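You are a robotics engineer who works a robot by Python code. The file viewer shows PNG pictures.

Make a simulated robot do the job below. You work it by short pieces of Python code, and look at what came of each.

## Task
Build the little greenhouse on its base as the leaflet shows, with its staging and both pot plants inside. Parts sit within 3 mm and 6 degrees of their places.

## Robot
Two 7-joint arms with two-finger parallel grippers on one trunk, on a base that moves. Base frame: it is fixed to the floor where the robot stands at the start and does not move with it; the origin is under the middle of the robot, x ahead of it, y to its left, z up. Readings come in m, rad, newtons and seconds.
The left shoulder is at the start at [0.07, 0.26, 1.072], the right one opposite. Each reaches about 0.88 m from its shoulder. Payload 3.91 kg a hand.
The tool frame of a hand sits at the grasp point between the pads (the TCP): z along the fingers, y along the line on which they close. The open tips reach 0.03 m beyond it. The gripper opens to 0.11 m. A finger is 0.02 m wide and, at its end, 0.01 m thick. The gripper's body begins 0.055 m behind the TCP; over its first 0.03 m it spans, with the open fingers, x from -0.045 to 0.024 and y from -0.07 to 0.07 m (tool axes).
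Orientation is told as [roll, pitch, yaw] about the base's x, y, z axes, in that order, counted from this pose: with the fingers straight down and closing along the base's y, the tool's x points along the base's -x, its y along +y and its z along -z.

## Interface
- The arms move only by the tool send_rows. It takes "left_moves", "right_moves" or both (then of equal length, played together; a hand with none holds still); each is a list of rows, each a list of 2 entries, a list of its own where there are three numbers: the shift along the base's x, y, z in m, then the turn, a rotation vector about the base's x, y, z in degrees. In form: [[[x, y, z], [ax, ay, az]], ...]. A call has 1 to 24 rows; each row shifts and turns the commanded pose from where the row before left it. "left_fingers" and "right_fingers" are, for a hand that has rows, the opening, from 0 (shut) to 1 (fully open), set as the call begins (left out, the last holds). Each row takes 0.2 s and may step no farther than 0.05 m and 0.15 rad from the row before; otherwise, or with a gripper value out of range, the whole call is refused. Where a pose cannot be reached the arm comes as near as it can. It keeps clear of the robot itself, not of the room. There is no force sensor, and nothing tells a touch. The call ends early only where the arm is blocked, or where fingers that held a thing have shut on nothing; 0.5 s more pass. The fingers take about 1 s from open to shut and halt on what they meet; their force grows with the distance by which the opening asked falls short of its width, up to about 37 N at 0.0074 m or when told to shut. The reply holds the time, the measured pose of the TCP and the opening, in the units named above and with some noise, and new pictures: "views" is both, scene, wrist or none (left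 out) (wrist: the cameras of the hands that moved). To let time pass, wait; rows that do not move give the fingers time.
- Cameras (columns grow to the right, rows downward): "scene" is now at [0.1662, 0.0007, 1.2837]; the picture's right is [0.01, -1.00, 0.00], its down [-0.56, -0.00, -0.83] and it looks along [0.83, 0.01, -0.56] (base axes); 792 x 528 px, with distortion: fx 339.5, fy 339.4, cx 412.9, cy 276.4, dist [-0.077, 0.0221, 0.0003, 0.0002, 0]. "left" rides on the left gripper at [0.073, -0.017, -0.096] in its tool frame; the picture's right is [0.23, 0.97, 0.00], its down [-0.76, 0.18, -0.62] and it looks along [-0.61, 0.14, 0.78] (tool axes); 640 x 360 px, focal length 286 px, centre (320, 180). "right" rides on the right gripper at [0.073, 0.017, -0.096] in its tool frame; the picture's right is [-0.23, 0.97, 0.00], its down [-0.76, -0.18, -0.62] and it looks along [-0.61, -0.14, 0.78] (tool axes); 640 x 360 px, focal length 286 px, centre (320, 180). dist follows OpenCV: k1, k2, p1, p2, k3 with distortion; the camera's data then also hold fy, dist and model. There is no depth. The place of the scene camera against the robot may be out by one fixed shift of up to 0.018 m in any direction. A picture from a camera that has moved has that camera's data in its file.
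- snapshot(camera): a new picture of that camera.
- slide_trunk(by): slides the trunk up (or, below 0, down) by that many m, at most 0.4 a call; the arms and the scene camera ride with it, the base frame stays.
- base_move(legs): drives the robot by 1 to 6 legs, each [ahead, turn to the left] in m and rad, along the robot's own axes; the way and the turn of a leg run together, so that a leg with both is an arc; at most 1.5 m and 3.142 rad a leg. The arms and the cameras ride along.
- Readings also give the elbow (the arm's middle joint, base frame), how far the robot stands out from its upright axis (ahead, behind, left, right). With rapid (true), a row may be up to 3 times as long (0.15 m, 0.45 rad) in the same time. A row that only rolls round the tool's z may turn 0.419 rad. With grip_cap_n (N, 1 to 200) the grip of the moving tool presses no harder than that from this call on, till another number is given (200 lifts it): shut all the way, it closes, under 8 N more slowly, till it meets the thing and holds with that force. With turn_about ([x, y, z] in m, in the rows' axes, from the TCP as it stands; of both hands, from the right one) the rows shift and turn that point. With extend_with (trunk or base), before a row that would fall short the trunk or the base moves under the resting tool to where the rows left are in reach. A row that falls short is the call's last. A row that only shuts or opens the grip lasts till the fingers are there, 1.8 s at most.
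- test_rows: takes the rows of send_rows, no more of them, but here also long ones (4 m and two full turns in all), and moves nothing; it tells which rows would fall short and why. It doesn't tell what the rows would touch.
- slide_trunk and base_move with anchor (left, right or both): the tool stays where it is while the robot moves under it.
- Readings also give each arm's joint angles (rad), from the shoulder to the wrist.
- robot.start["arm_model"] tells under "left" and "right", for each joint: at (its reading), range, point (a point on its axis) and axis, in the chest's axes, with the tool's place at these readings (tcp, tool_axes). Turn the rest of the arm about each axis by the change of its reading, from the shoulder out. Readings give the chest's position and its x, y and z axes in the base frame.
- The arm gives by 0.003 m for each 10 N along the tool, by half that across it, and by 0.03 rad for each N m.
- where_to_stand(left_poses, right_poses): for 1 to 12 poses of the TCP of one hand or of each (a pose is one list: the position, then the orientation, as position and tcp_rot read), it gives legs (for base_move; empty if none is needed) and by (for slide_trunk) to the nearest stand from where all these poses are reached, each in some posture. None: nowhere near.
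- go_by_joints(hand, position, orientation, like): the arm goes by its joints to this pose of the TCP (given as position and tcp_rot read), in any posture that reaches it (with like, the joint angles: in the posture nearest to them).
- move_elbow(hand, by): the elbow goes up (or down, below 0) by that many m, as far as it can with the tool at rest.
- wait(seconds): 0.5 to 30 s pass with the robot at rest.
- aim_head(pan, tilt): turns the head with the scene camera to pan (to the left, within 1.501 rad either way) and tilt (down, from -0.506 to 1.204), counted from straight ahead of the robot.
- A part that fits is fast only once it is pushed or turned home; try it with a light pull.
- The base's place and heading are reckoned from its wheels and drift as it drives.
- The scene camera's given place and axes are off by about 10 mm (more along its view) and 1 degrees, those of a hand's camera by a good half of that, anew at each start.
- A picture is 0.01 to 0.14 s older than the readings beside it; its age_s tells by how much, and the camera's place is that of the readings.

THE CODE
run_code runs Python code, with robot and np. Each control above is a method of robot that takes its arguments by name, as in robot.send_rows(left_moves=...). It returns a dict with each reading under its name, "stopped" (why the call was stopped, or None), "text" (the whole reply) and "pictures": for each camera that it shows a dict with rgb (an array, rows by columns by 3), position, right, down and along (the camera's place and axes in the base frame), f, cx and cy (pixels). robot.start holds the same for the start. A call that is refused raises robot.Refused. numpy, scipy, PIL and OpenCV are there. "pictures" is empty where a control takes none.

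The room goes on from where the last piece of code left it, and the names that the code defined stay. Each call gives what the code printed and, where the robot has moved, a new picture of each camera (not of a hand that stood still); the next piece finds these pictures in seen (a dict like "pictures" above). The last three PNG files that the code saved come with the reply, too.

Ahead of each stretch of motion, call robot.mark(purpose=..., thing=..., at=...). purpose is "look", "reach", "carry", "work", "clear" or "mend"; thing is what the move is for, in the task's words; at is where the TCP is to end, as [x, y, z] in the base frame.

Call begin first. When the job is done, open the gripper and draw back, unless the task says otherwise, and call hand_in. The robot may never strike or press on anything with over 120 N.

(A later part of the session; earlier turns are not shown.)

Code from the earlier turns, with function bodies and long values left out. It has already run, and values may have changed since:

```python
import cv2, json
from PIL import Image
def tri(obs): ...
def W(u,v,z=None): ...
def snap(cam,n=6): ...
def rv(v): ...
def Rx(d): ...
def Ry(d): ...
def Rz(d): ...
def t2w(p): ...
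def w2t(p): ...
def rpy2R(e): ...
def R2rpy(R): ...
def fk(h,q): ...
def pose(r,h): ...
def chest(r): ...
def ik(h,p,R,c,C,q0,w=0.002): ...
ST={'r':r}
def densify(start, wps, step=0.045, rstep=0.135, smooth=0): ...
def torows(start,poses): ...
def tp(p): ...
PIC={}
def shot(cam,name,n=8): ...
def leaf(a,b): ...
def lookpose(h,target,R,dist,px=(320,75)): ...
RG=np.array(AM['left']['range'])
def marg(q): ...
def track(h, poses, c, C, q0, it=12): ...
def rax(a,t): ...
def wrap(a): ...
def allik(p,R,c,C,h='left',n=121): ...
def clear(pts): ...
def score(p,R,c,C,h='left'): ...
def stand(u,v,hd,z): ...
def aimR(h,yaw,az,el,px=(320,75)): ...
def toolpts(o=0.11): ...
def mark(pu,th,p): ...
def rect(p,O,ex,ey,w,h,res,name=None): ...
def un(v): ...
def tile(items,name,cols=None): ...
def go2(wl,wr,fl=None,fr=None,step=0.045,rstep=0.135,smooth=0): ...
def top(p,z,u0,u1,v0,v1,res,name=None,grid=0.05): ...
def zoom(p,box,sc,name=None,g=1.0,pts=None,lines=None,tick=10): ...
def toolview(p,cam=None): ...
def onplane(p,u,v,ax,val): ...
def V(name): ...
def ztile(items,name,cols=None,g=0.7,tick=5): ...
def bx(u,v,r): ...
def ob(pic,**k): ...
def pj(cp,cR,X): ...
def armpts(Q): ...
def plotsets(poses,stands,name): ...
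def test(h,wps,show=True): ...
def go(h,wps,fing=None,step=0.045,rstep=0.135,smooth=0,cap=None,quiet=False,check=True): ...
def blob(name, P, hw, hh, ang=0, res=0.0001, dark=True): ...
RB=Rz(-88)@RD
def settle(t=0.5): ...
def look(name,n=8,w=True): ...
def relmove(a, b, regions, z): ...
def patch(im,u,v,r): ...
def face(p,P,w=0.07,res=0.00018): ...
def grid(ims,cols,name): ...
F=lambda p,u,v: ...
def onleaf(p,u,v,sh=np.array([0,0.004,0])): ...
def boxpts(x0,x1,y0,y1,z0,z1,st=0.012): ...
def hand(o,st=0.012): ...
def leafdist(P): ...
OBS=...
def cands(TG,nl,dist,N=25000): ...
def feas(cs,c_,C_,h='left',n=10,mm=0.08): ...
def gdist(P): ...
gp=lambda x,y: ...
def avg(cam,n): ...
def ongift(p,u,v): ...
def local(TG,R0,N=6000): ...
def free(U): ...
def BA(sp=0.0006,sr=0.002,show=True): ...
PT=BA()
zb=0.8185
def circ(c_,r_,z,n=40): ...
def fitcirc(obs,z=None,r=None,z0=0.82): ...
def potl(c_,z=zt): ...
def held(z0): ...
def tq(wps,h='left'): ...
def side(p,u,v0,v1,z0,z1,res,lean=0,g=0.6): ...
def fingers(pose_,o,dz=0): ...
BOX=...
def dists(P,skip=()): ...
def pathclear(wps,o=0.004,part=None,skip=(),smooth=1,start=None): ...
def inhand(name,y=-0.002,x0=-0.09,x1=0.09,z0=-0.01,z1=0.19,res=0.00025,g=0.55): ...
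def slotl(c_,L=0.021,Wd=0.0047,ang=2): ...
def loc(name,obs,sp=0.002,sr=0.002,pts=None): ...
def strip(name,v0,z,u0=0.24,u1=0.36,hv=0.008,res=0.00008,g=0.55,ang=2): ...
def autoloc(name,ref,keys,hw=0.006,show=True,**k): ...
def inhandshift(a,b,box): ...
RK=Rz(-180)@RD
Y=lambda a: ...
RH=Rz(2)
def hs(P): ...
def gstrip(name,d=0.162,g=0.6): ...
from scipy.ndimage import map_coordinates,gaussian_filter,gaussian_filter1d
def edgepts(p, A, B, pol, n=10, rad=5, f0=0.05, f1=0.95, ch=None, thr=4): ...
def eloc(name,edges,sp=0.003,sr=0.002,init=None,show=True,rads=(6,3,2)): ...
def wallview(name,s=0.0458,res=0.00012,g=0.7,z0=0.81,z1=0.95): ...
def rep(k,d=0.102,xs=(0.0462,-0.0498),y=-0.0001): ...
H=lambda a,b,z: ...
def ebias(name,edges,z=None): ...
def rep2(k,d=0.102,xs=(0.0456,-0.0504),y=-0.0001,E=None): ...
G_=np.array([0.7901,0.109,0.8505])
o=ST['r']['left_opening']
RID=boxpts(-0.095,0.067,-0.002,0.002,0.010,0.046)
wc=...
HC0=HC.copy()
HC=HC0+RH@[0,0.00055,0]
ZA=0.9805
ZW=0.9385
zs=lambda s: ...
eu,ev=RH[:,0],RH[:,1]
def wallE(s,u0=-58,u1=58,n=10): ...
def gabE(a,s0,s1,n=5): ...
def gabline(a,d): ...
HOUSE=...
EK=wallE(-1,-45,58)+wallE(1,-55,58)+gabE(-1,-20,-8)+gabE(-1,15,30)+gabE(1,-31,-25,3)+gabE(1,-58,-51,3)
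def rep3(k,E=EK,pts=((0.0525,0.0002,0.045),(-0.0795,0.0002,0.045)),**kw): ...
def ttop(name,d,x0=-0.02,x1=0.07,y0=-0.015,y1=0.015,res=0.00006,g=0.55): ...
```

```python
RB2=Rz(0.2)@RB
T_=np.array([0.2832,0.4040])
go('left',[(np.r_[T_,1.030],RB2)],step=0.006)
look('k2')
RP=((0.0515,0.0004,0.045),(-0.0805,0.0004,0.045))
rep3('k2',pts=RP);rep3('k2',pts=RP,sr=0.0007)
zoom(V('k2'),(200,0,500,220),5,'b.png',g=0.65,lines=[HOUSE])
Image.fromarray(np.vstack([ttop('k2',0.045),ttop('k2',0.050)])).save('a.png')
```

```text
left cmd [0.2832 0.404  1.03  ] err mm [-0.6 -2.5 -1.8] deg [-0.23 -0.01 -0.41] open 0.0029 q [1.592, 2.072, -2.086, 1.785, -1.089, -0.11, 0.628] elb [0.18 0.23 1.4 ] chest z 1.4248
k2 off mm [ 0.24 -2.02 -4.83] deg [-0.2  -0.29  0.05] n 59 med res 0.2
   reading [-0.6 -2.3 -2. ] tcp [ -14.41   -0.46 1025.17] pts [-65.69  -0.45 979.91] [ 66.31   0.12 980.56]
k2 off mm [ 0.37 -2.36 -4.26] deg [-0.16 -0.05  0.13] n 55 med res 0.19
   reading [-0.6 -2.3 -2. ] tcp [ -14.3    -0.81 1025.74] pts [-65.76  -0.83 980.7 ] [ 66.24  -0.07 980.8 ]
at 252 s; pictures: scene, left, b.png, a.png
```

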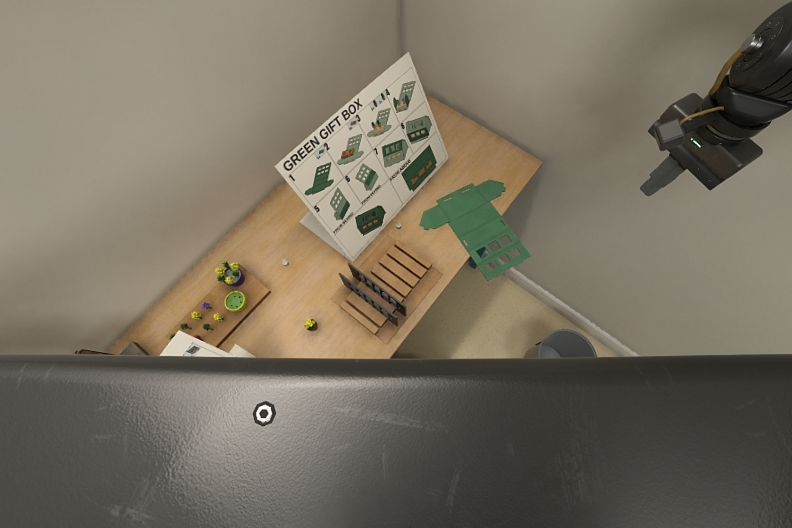

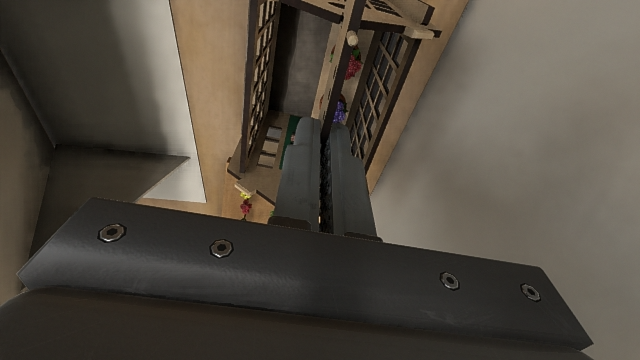

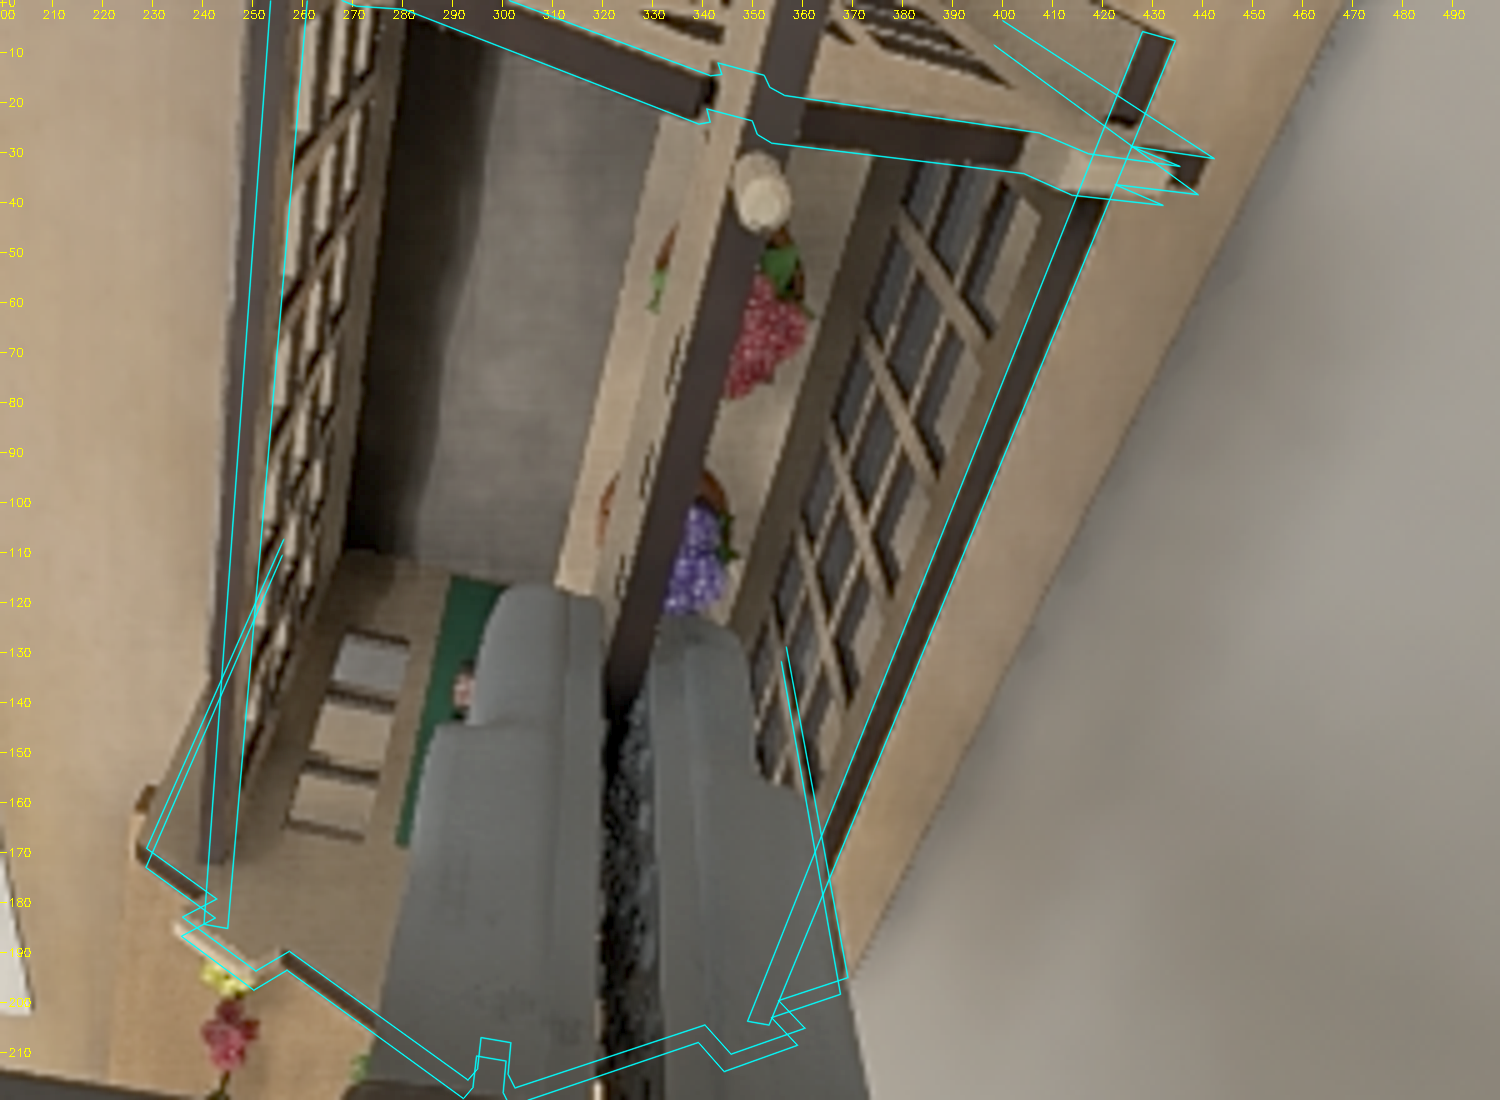

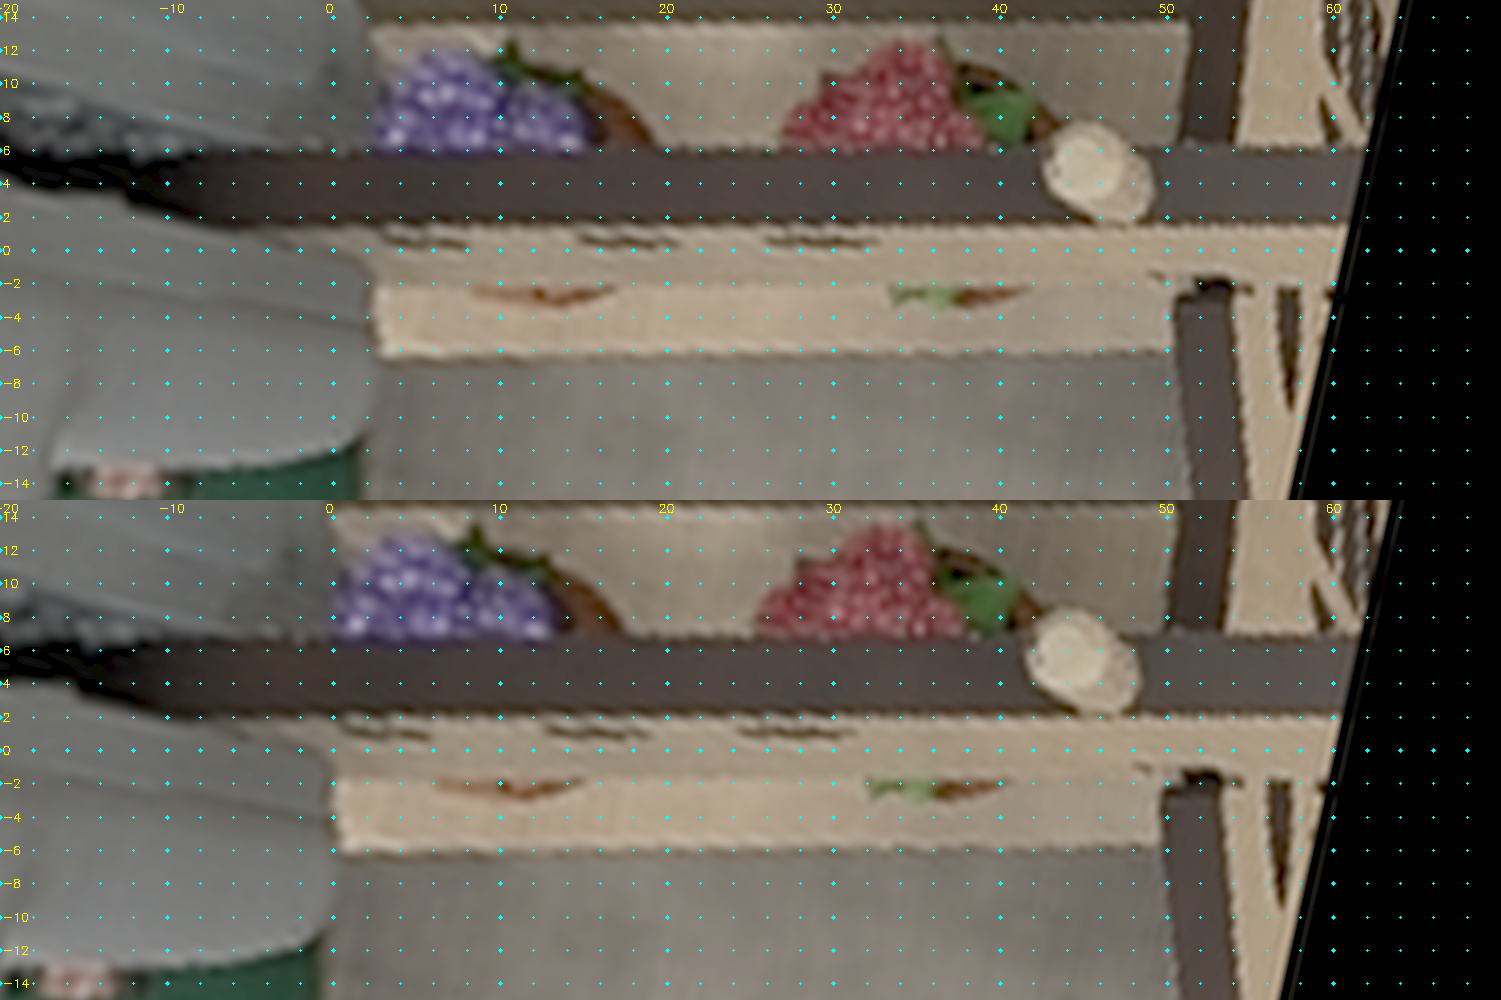

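```python
for k,d in (('k1',0.1015),('k2',0.0865)):
    tv=toolview(PIC[k]);res=0.0001
    im=rect(tv,np.array([-0.08,-0.06,d]),np.array([1.,0,0]),np.array([0,1.,0]),0.13,0.12,res)
    g=im.astype(float).mean(2)
    for x in (-68,-55,-40,-20,0,20,35):
        c=int((x+80)/0.1);pr=g[:,c-50:c+50].mean(1);gr=gaussian_filter1d(pr,4,order=1);y=60-np.arange(len(pr))*0.1
        o=2.9 if k=='k1' else 0.8
        f=lambda lo,hi,s:(lambda m:y[m][(s*gr[m]).argmax()])((y>lo+o)&(y<hi+o))
        e=[f(-53,-48.5,1),f(-48.5,-44.5,-1),f(44.5,48.5,1),f(48.5,53,-1)]
        print(k,x,np.round(e,1),'mid in',round((e[1]+e[2])/2,2),'gap',round(e[2]-e[1],1))
Image.fromarray((255*(im/255.)**0.6).astype('u1')).save('a.png')
```

```text
k1 -68 [-47.  -43.   51.   54.6] mid in 4.0 gap 94.0
k1 -55 [-47.1 -43.1  50.3  54.1] mid in 3.6 gap 93.4
k1 -40 [-47.2 -43.1  50.2  53.9] mid in 3.55 gap 93.3
k1 -20 [-47.2 -43.2  50.1  53.9] mid in 3.45 gap 93.3
k1 0 [-47.3 -42.1  50.   53.8] mid in 3.95 gap 92.1
k1 20 [-47.4 -42.1  49.9  53.8] mid in 3.9 gap 92.0
k1 35 [-47.5 -42.2  49.9  53.8] mid in 3.85 gap 92.1
k2 -68 [-51.  -47.   45.4  53.5] mid in -0.8 gap 92.4
k2 -55 [-50.9 -46.8  48.9  50.5] mid in 1.05 gap 95.7
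k2 -40 [-51.1 -46.8  46.8  50.6] mid in -0.0 gap 93.6
k2 -20 [-50.7 -46.7  46.9  50.7] mid in 0.1 gap 93.6
k2 0 [-51.  -45.2  47.   50.8] mid in 0.9 gap 92.2
k2 20 [-50.6 -44.9  47.   51. ] mid in 1.05 gap 91.9
k2 35 [-51.2 -44.9  47.1  51. ] mid in 1.1 gap 92.0
at 252 s; pictures: a.png
```

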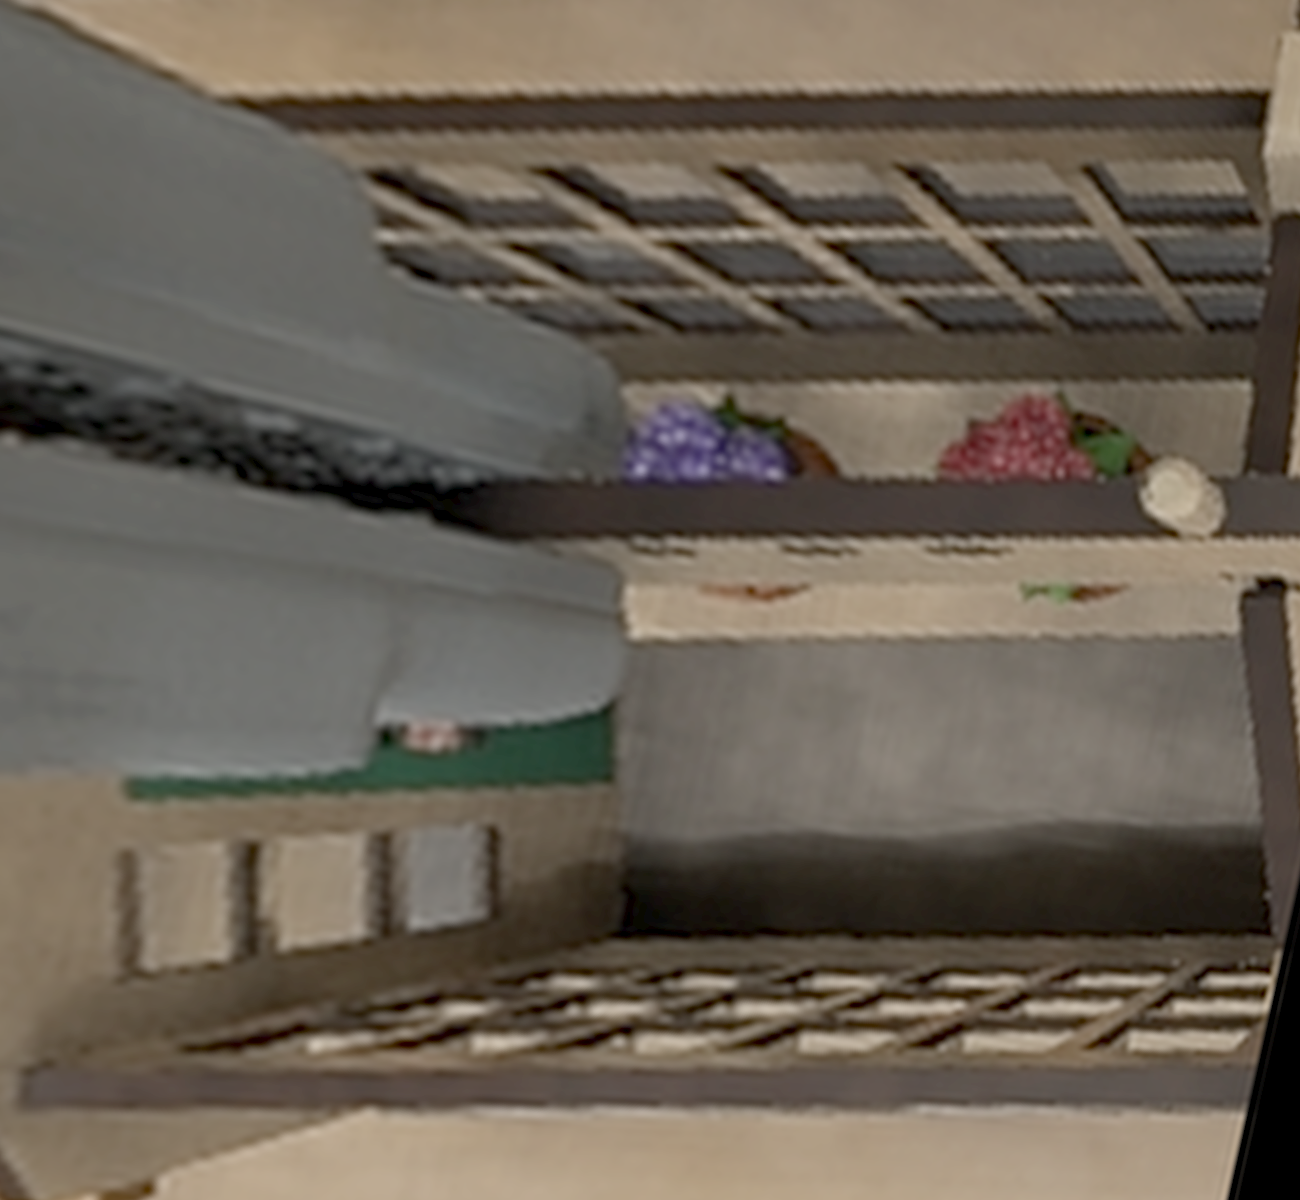

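```python
EK=[e for e in wallE(-1,20,58,5)]+wallE(1,-55,45)+gabE(-1,-20,-8)+gabE(-1,15,30)+gabE(1,-31,-25,3)+gabE(1,-58,-51,3)
rep3('k2',pts=RP,E=EK,sr=0.001)
T_=np.array([0.2829,0.4042])
go('left',[(np.r_[T_,1.0205],RB2)],step=0.0025)
shot('left','k3',6)
rep3('k3',pts=RP,E=EK,sr=0.001)
Image.fromarray(np.vstack([ttop('k2',0.045),ttop('k3',0.038)])).save('a.png')
```

```text
k2 off mm [ 0.37 -2.33 -4.31] deg [-0.17 -0.06  0.1 ] n 52 med res 0.17
   reading [-0.6 -2.3 -2. ] tcp [ -14.29   -0.78 1025.69] pts [-65.75  -0.78 980.64] [ 66.24  -0.08 980.76]
left cmd [0.2829 0.4042 1.0205] err mm [ 1.6 -1.2 -2.5] deg [-0.17 -0.12  0.1 ] open 0.0029 q [1.606, 2.059, -2.128, 1.765, -1.058, -0.11, 0.628] elb [0.18 0.23 1.4 ] chest z 1.4248
k3 off mm [ 0.99 -1.7  -3.78] deg [-0.12 -0.08 -0.01] n 51 med res 0.14
   reading [ 1.6 -1.2 -2.5] tcp [ -13.95    0.03 1016.72] pts [-65.39   0.17 971.65] [ 66.61   0.6  971.83]
at 253 s; pictures: scene, left, a.png
```

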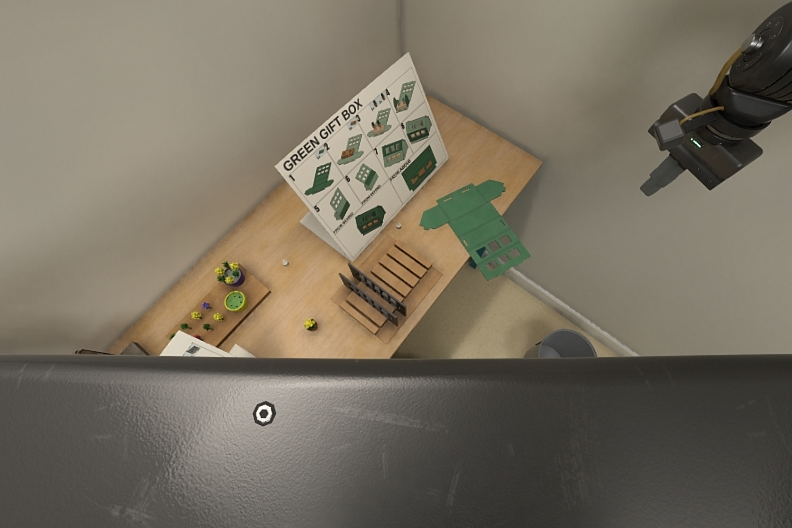

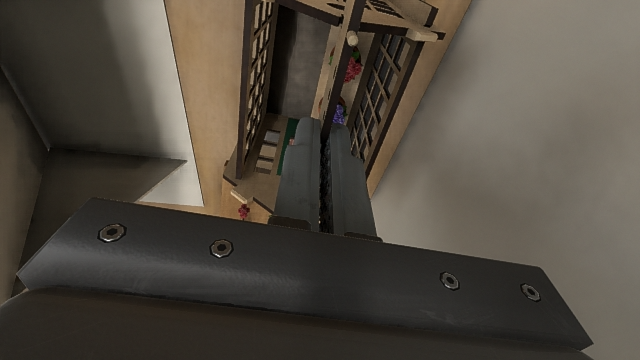

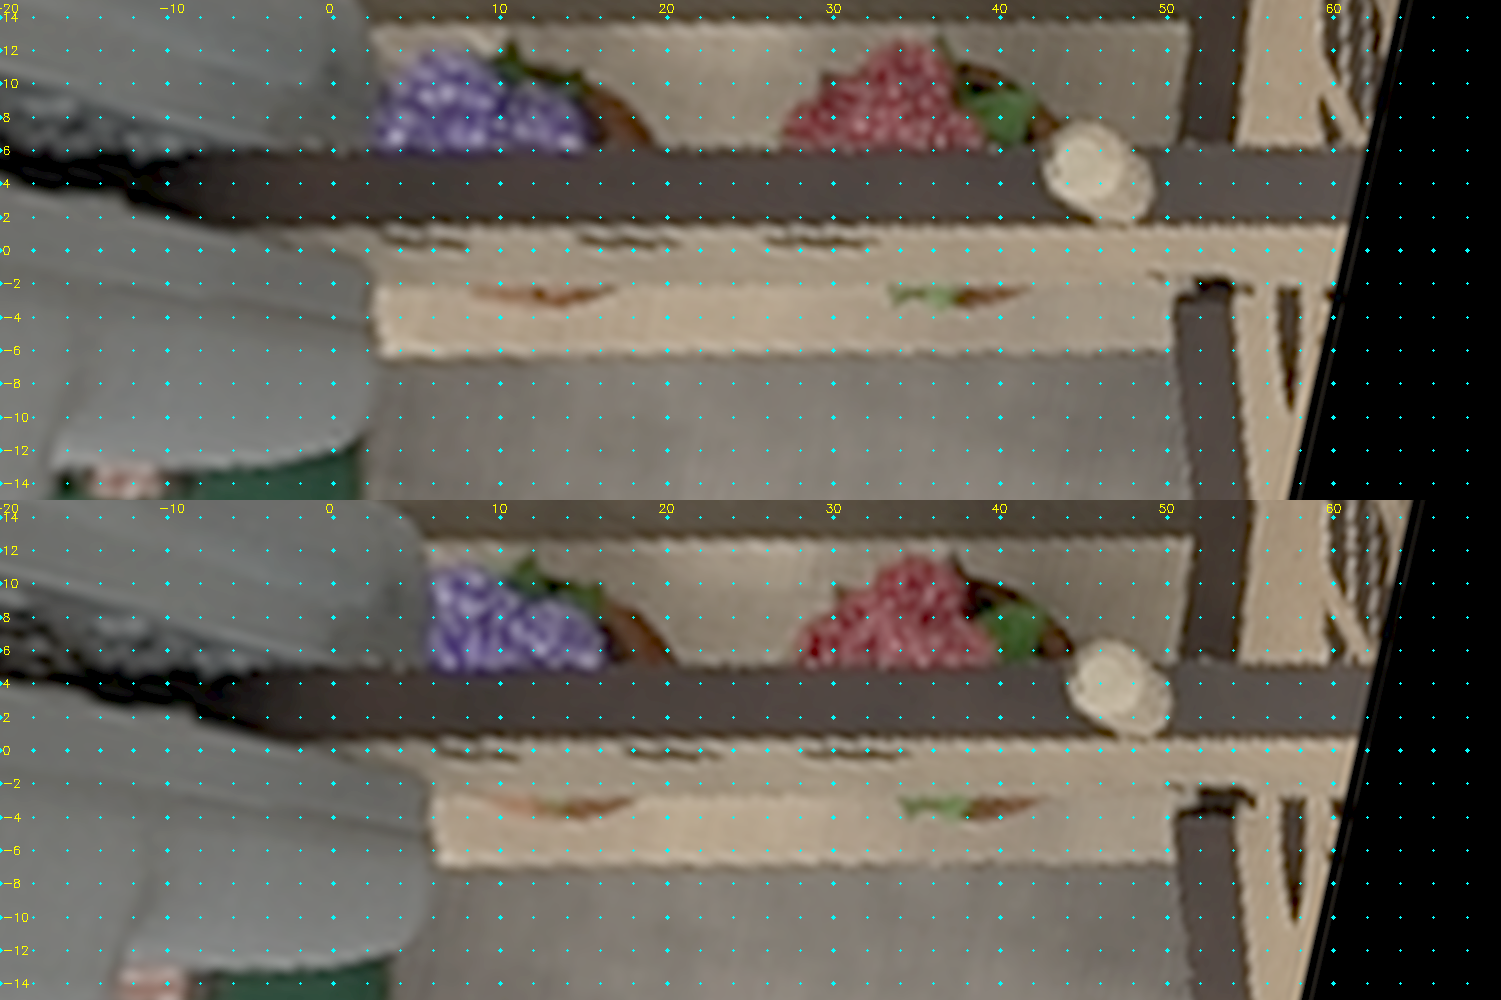

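```python
T_=np.array([0.2822,0.4039])
go('left',[(np.r_[T_,1.018],RB2),(np.r_[T_,1.013],RB2)],step=0.002)
shot('left','k4',6)
rep3('k4',pts=RP,E=EK,sr=0.001)
Image.fromarray(np.vstack([ttop('k3',0.038),ttop('k4',0.031)])).save('a.png')
```

```text
left cmd [0.2822 0.4039 1.013 ] err mm [-0.6 -1.2 -3.1] deg [-0.23 -0.07  0.22] open 0.0029 q [1.616, 2.049, -2.162, 1.751, -1.033, -0.113, 0.625] elb [0.18 0.23 1.4 ] chest z 1.4247
k4 off mm [ 1.66 -2.42 -5.74] deg [-0.18 -0.09  0.04] n 56 med res 0.35
   reading [-0.6 -1.2 -3.1] tcp [ -14.01   -0.98 1007.26] pts [-65.45  -0.94 962.18] [ 66.55  -0.39 962.38]
at 254 s; pictures: scene, left, a.png
```

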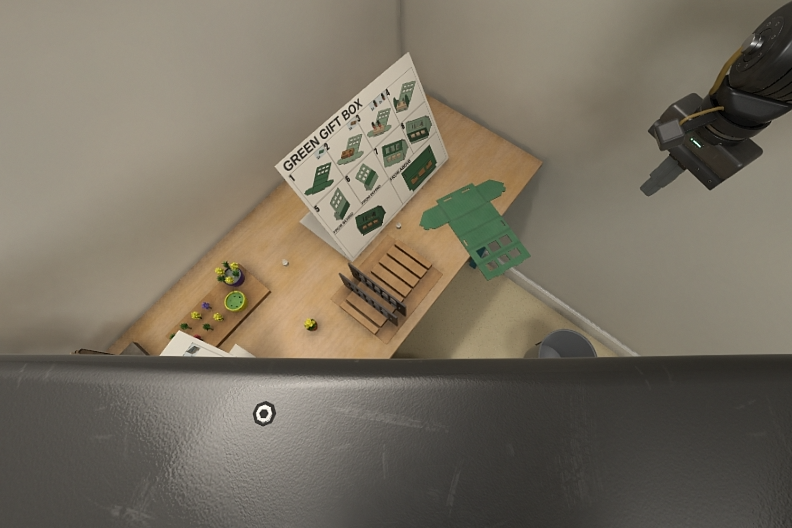

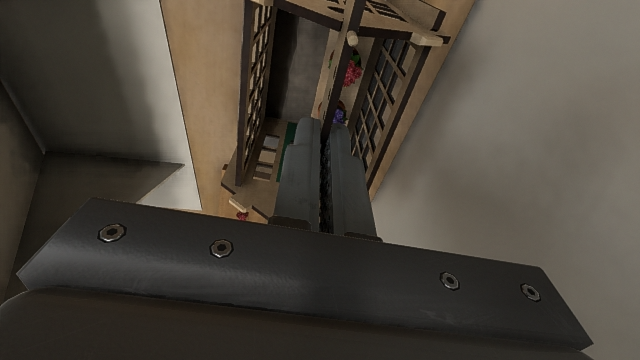

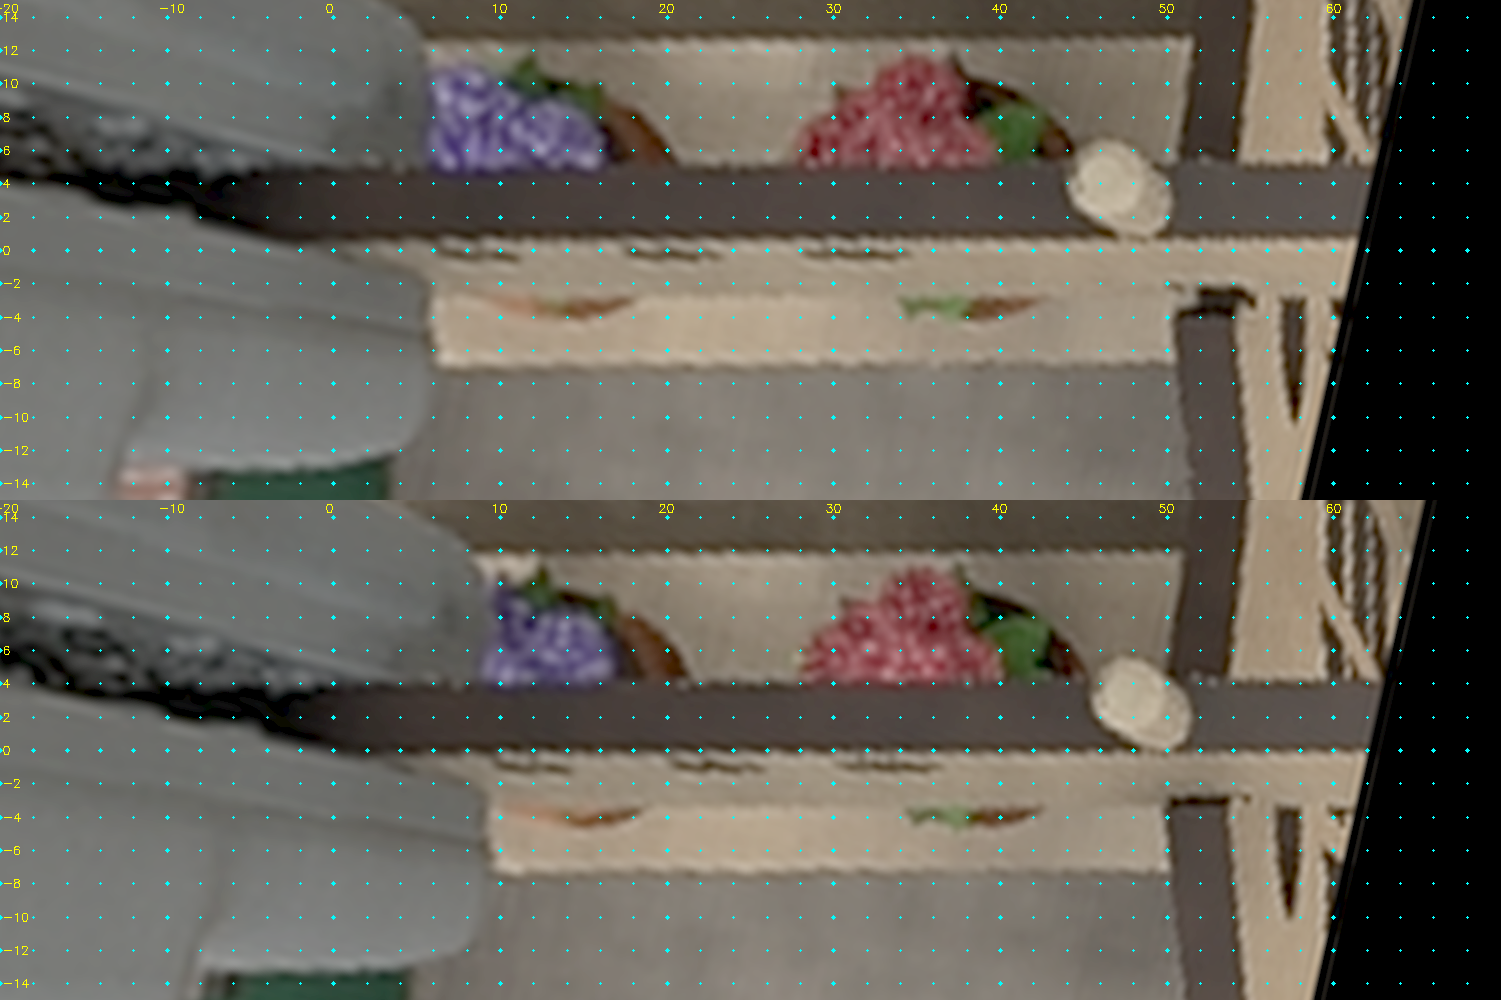

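```python
mark('work','ridge',np.r_[T_,1.007])
go('left',[(np.r_[T_,1.007],RB2)],step=0.002)
shot('left','k5',6)
rep3('k5',pts=RP,E=EK,sr=0.001)
Image.fromarray(np.vstack([ttop('k4',0.031),ttop('k5',0.030)])).save('a.png')
```

```text
left cmd [0.2822 0.4039 1.007 ] err mm [ 1.1 -2.3  1.7] deg [0.17 0.01 0.16] open 0.0029 q [1.62, 2.046, -2.176, 1.745, -1.018, -0.115, 0.623] elb [0.18 0.23 1.4 ] chest z 1.4242
k5 off mm [ 1.68 -3.23 -0.78] deg [ 0.11 -0.02 -0.12] n 50 med res 0.23
   reading [ 1.1 -2.3  1.7] tcp [ -14.02   -1.79 1006.22] pts [-65.51  -1.37 961.2 ] [ 66.49  -1.19 961.24]
at 255 s; pictures: scene, a.png
```

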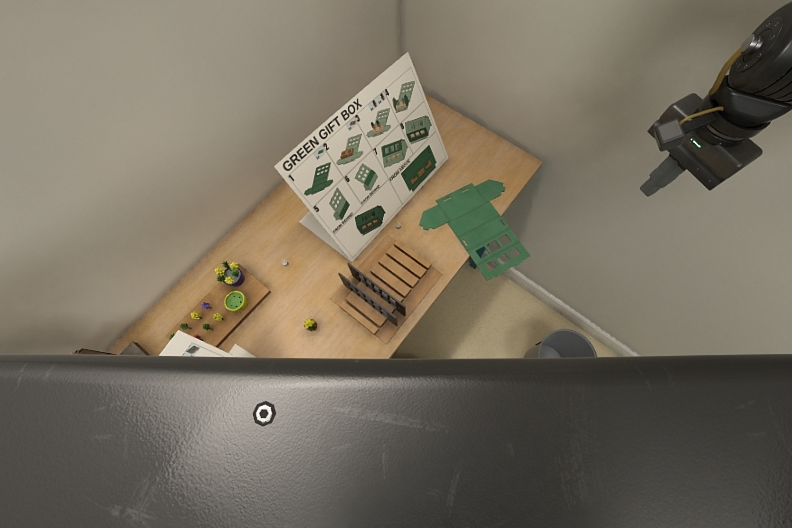

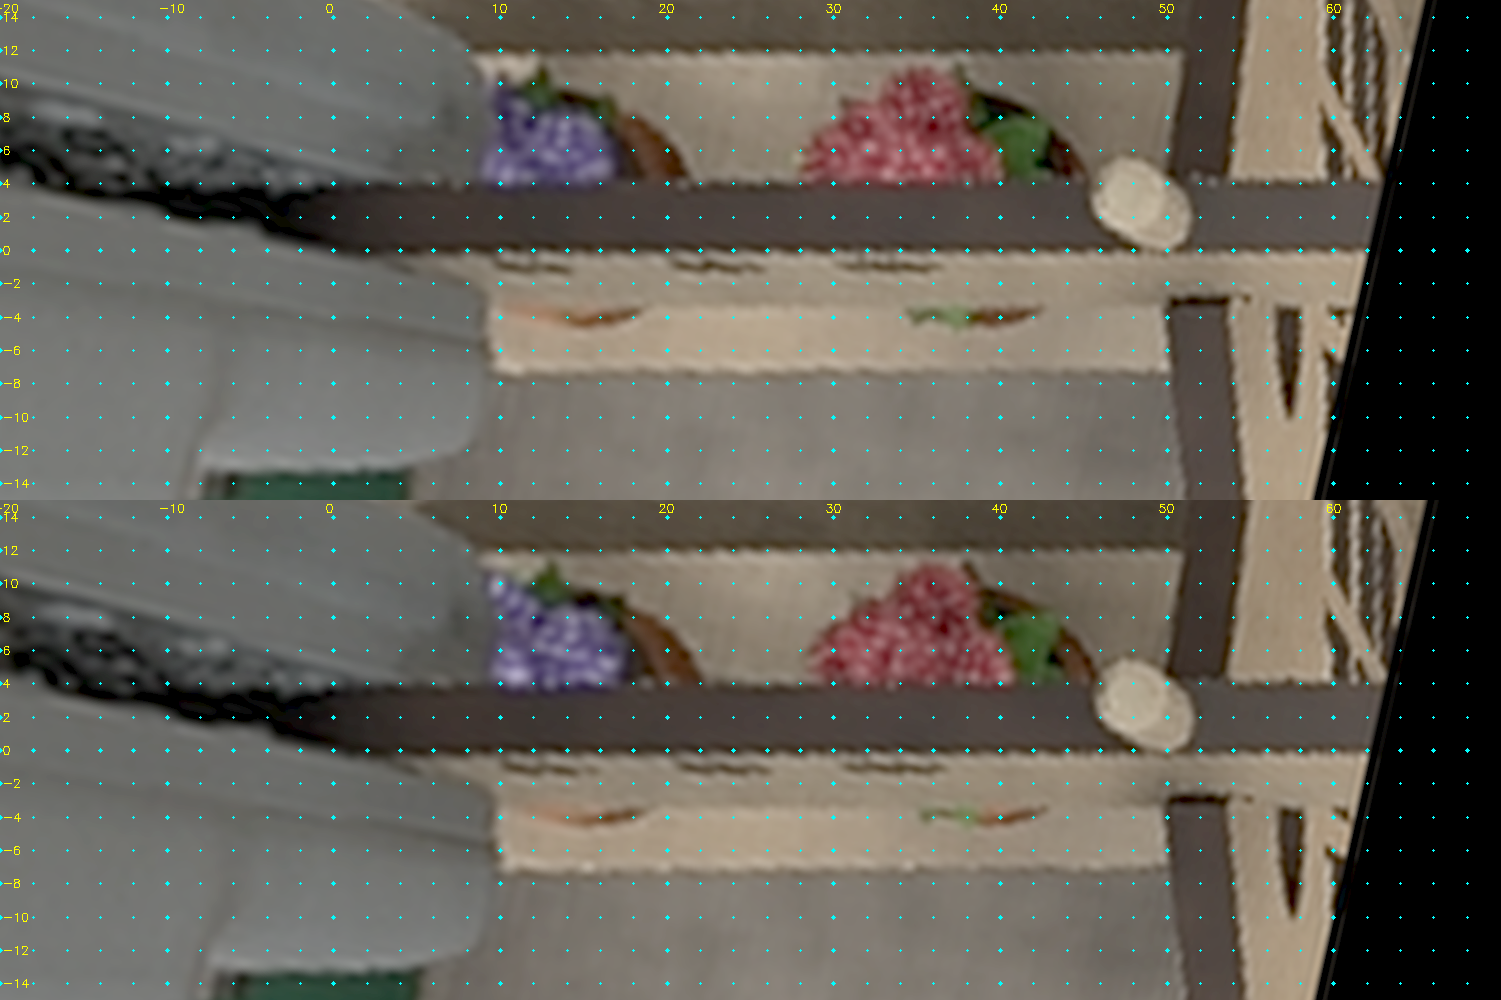

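```python
mark('clear','ridge',np.r_[T_,1.06])
go('left',[(np.r_[T_,1.012],RB2)],fing=0.024)
assert ST['r']['left_opening']>0.02
go('left',[(np.r_[T_,1.06],RB2)],step=0.025)
shot('left','k6',8)
rep3('k6',pts=RP,E=EK,sr=0.001)
zoom(V('k6'),(220,0,460,200),6,'b.png',g=0.65)
print(RG);print(robot.start['arm_model']['left'])
```

```text
left cmd [0.2822 0.4039 1.012 ] err mm [-0.5 -0.3 -3.7] deg [0.06 0.   0.16] open 0.024 q [1.616, 2.047, -2.173, 1.749, -1.019, -0.115, 0.625] elb [0.18 0.24 1.4 ] chest z 1.4246
left cmd [0.2822 0.4039 1.06  ] err mm [ 0.7 -0.4 -4.8] deg [0.06 0.   0.16] open 0.024 q [1.543, 2.094, -1.955, 1.824, -1.171, -0.087, 0.658] elb [0.17 0.22 1.42] chest z 1.4237
k6 off mm [ 2.25 -0.04 -7.41] deg [ 0.02 -0.04  0.15] n 44 med res 0.4
   reading [ 0.7 -0.4 -4.8] tcp [ -13.34    1.38 1052.59] pts [ -64.81    1.48 1007.56] [  67.19    2.29 1007.64]
[[-1.1519  2.9671]
 [-0.4014  2.5656]
 [-2.5656  2.5656]
 [ 0.0349  2.5133]
 [-1.4661  1.4661]
 [-2.0071  2.0071]
 [-3.002   3.002 ]]
{'at': [2.29511, 0.23091, -2.18637, 1.23308, -1.45997, 0.79081, 2.39215], 'range': [[-1.15192, 2.96706], [-0.40143, 2.56563], [-2.56563, 2.56563], [0.03491, 2.51327], [-1.46608, 1.46608], [-2.00713, 2.00713], [-3.00197, 3.00197]], 'point': [[0.0698, 0.1878, 0.0001], [0.0698, 0.2602, 0.0001], [0.1526, 0.2861, 0.0733], [0.3619, 0.3221, 0.2346], [0.5483, 0.1806, 0.2387], [0.5887, 0.2181, 0.1842], [0.5887, 0.2181, 0.1292]], 'axis': [[0.0, -1.0, 0.0], [-0.6627, 0.0, 0.7488], [-0.729, -0.2289, -0.6452], [0.4421, 0.5621, -0.699], [-0.5146, -0.4792, -0.711], [-0.6812, 0.7321, -0.0003], [-0.0002, 0.0002, 1.0]], 'slides': [False, False, False, False, False, False, False], 'tcp': [0.5887, 0.2181, -0.0058], 'tool_axes': [[-1.0, -0.0001, -0.0002], [-0.0001, 1.0, -0.0002], [0.0002, -0.0002,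 -1.0]]}
at 257 s; pictures: scene, left, b.png
```

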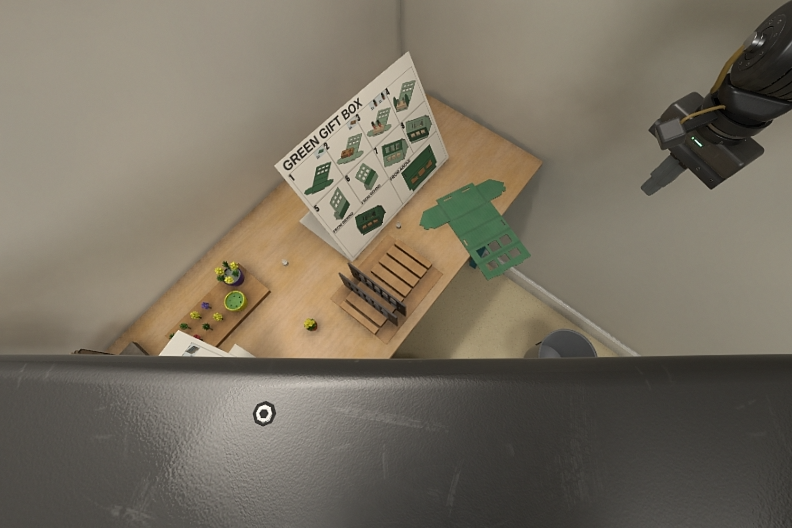

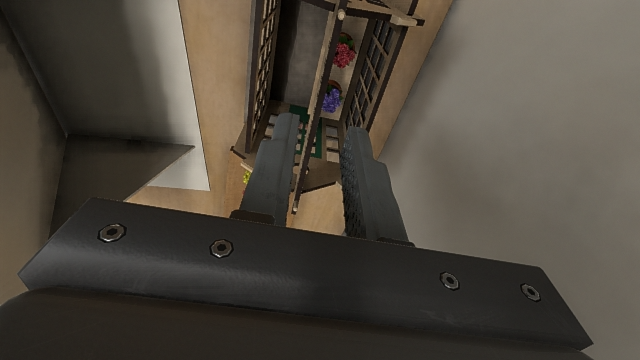

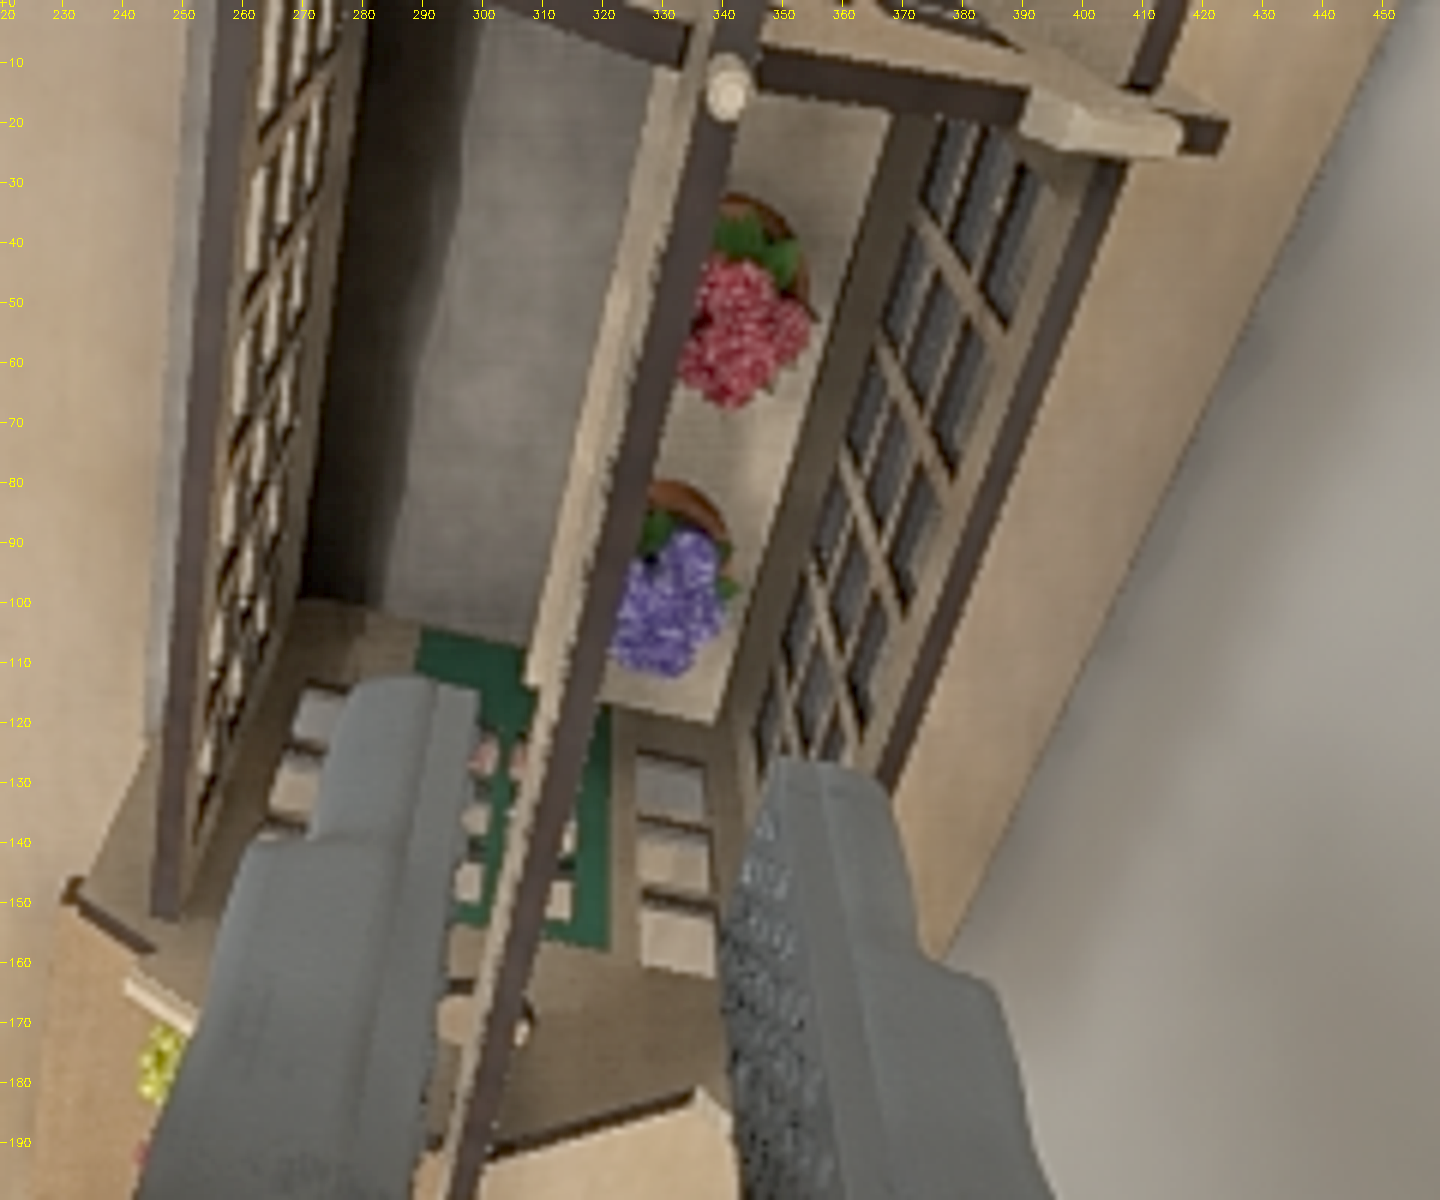

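```python
BOX['hridge']=(0.217,0.379,0.397,0.409,0.96,1.0)
c0,C0=chest(ST['r']);print(c0,C0,OBS.shape,OBS.min(0),OBS.max(0))
c35,s35=np.cos(np.radians(35)),np.sin(np.radians(35));ez=np.array([0,0,1.])
def ppose(cen,L,a,phi,cs=1,up=0.012,ins=0.009):
    f=np.radians(phi);z=np.cos(f)*L-np.sin(f)*a;x=cs*(np.cos(f)*a+np.sin(f)*L);tip=cen-(0.083-ins)*L+up*a
    return tip-0.03*z,np.stack([x,np.cross(z,x),z],1)
def roof(sd):
    a=-sd*c35*ev+s35*ez;n=sd*s35*ev+c35*ez;return H(0,sd*40,zs(40))+0.002*n,a,n
def hpose(sd,end,phi,cs=1,lift=0,**k):
    cen,a,n=roof(sd);return ppose(cen+lift*n,-end*eu,a,phi,cs,**k)
def rpose(u,end,phi,cs=1,lift=0,**k): return ppose(np.array([u,0.0945,0.847+lift]),np.array([0,-end*1.,0]),ez,phi,cs,**k)
def marg(Q): return np.minimum(Q-RG[:,0],RG[:,1]-Q).min(1)
def best(ps,c,C,h='left'):
    Q,P=allik(*ps,c,C,h)
    if not len(Q): return None
    cl=clear(P);m=marg(Q);s=np.minimum(cl*5,m);i=s.argmax();return s[i],cl[i],m[i],Q[i],P[i]
for h in ['left','right']:
  for phi in (20,):
    for cs in (1,-1):
        for nm,ps in [('near+u',hpose(-1,1,phi,cs)),('far+u',hpose(1,1,phi,cs)),('near-u',hpose(-1,-1,phi,cs)),('far-u',hpose(1,-1,phi,cs)),('rack-v',rpose(0.823,-1,phi,cs)),('rack+v',rpose(0.823,1,phi,cs))]:
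            b=best(ps,c0,C0,h)
            print(h,phi,cs,nm,None if b is None else (np.round(b[:3],2),b[3].round(2),'elb',b[4][1].round(2),'w',b[4][3].round(2)))
```

```text
[ 0.6172 -0.1975  1.4237] [[ 0.7891 -0.6143  0.0001]
 [ 0.6143  0.7891  0.0002]
 [-0.0002 -0.0001  1.    ]] (82, 3) [-0.5     0.1181  0.9445] [1.3   0.52  1.064]
left 20 1 near+u (array([0.43, 0.09, 0.44]), array([1.01, 0.08, 2.13, 1.29, 0.66, 0.95, 1.89]), 'elb', array([0.72, 0.28, 1.21]), 'w', array([0.58, 0.44, 1.  ]))
left 20 1 far+u (array([0.23, 0.06, 0.23]), array([ 0.9 , -0.16,  2.06,  1.54,  0.15,  0.52, -2.77]), 'elb', array([0.76, 0.2 , 1.18]), 'w', array([0.58, 0.38, 1.  ]))
left 20 1 near-u None
left 20 1 far-u None
left 20 1 rack-v None
left 20 1 rack+v (array([0.27, 0.06, 0.27]), array([ 0.76,  0.26, -2.3 ,  0.31,  0.88,  1.62, -1.85]), 'elb', array([0.66, 0.26, 1.14]), 'w', array([0.82, 0.38, 0.93]))
left 20 -1 near+u (array([0.43, 0.09, 0.44]), array([ 1.01,  0.08,  2.13,  1.29,  0.66,  0.95, -1.25]), 'elb', array([0.72, 0.28, 1.21]), 'w', array([0.58, 0.44, 1.  ]))
left 20 -1 far+u (array([0.29, 0.06, 0.29]), array([ 0.99, -0.11,  2.26,  1.54, -0.1 ,  0.52,  0.25]), 'elb', array([0.76, 0.23, 1.2 ]), 'w', array([0.58, 0.38, 1.  ]))
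left 20 -1 near-u None
left 20 -1 far-u None
left 20 -1 rack-v None
left 20 -1 rack+v (array([0.27, 0.06, 0.27]), array([ 0.76,  0.26, -2.3 ,  0.31,  0.88,  1.62,  1.29]), 'elb', array([0.66, 0.26, 1.14]), 'w', array([0.82, 0.38, 0.93]))
right 20 1 near+u None
right 20 1 far+u None
right 20 1 near-u None
right 20 1 far-u None
right 20 1 rack-v (array([0.43, 0.38, 0.43]), array([ 0.42,  0.33, -2.14,  1.55,  0.98, -0.27, -2.57]), 'elb', array([ 1.  , -0.35,  1.08]), 'w', array([ 0.82, -0.19,  0.93]))
right 20 1 rack+v None
right 20 -1 near+u None
right 20 -1 far+u None
right 20 -1 near-u None
right 20 -1 far-u None
right 20 -1 rack-v (array([0.81, 0.38, 0.81]), array([ 0.11,  0.41, -1.57,  1.6 ,  0.56, -0.1 ,  0.32]), 'elb', array([ 0.94, -0.43,  1.07]), 'w', array([ 0.82, -0.19,  0.93]))
right 20 -1 rack+v None
at 257 s; pictures: none, as the robot has not moved
```

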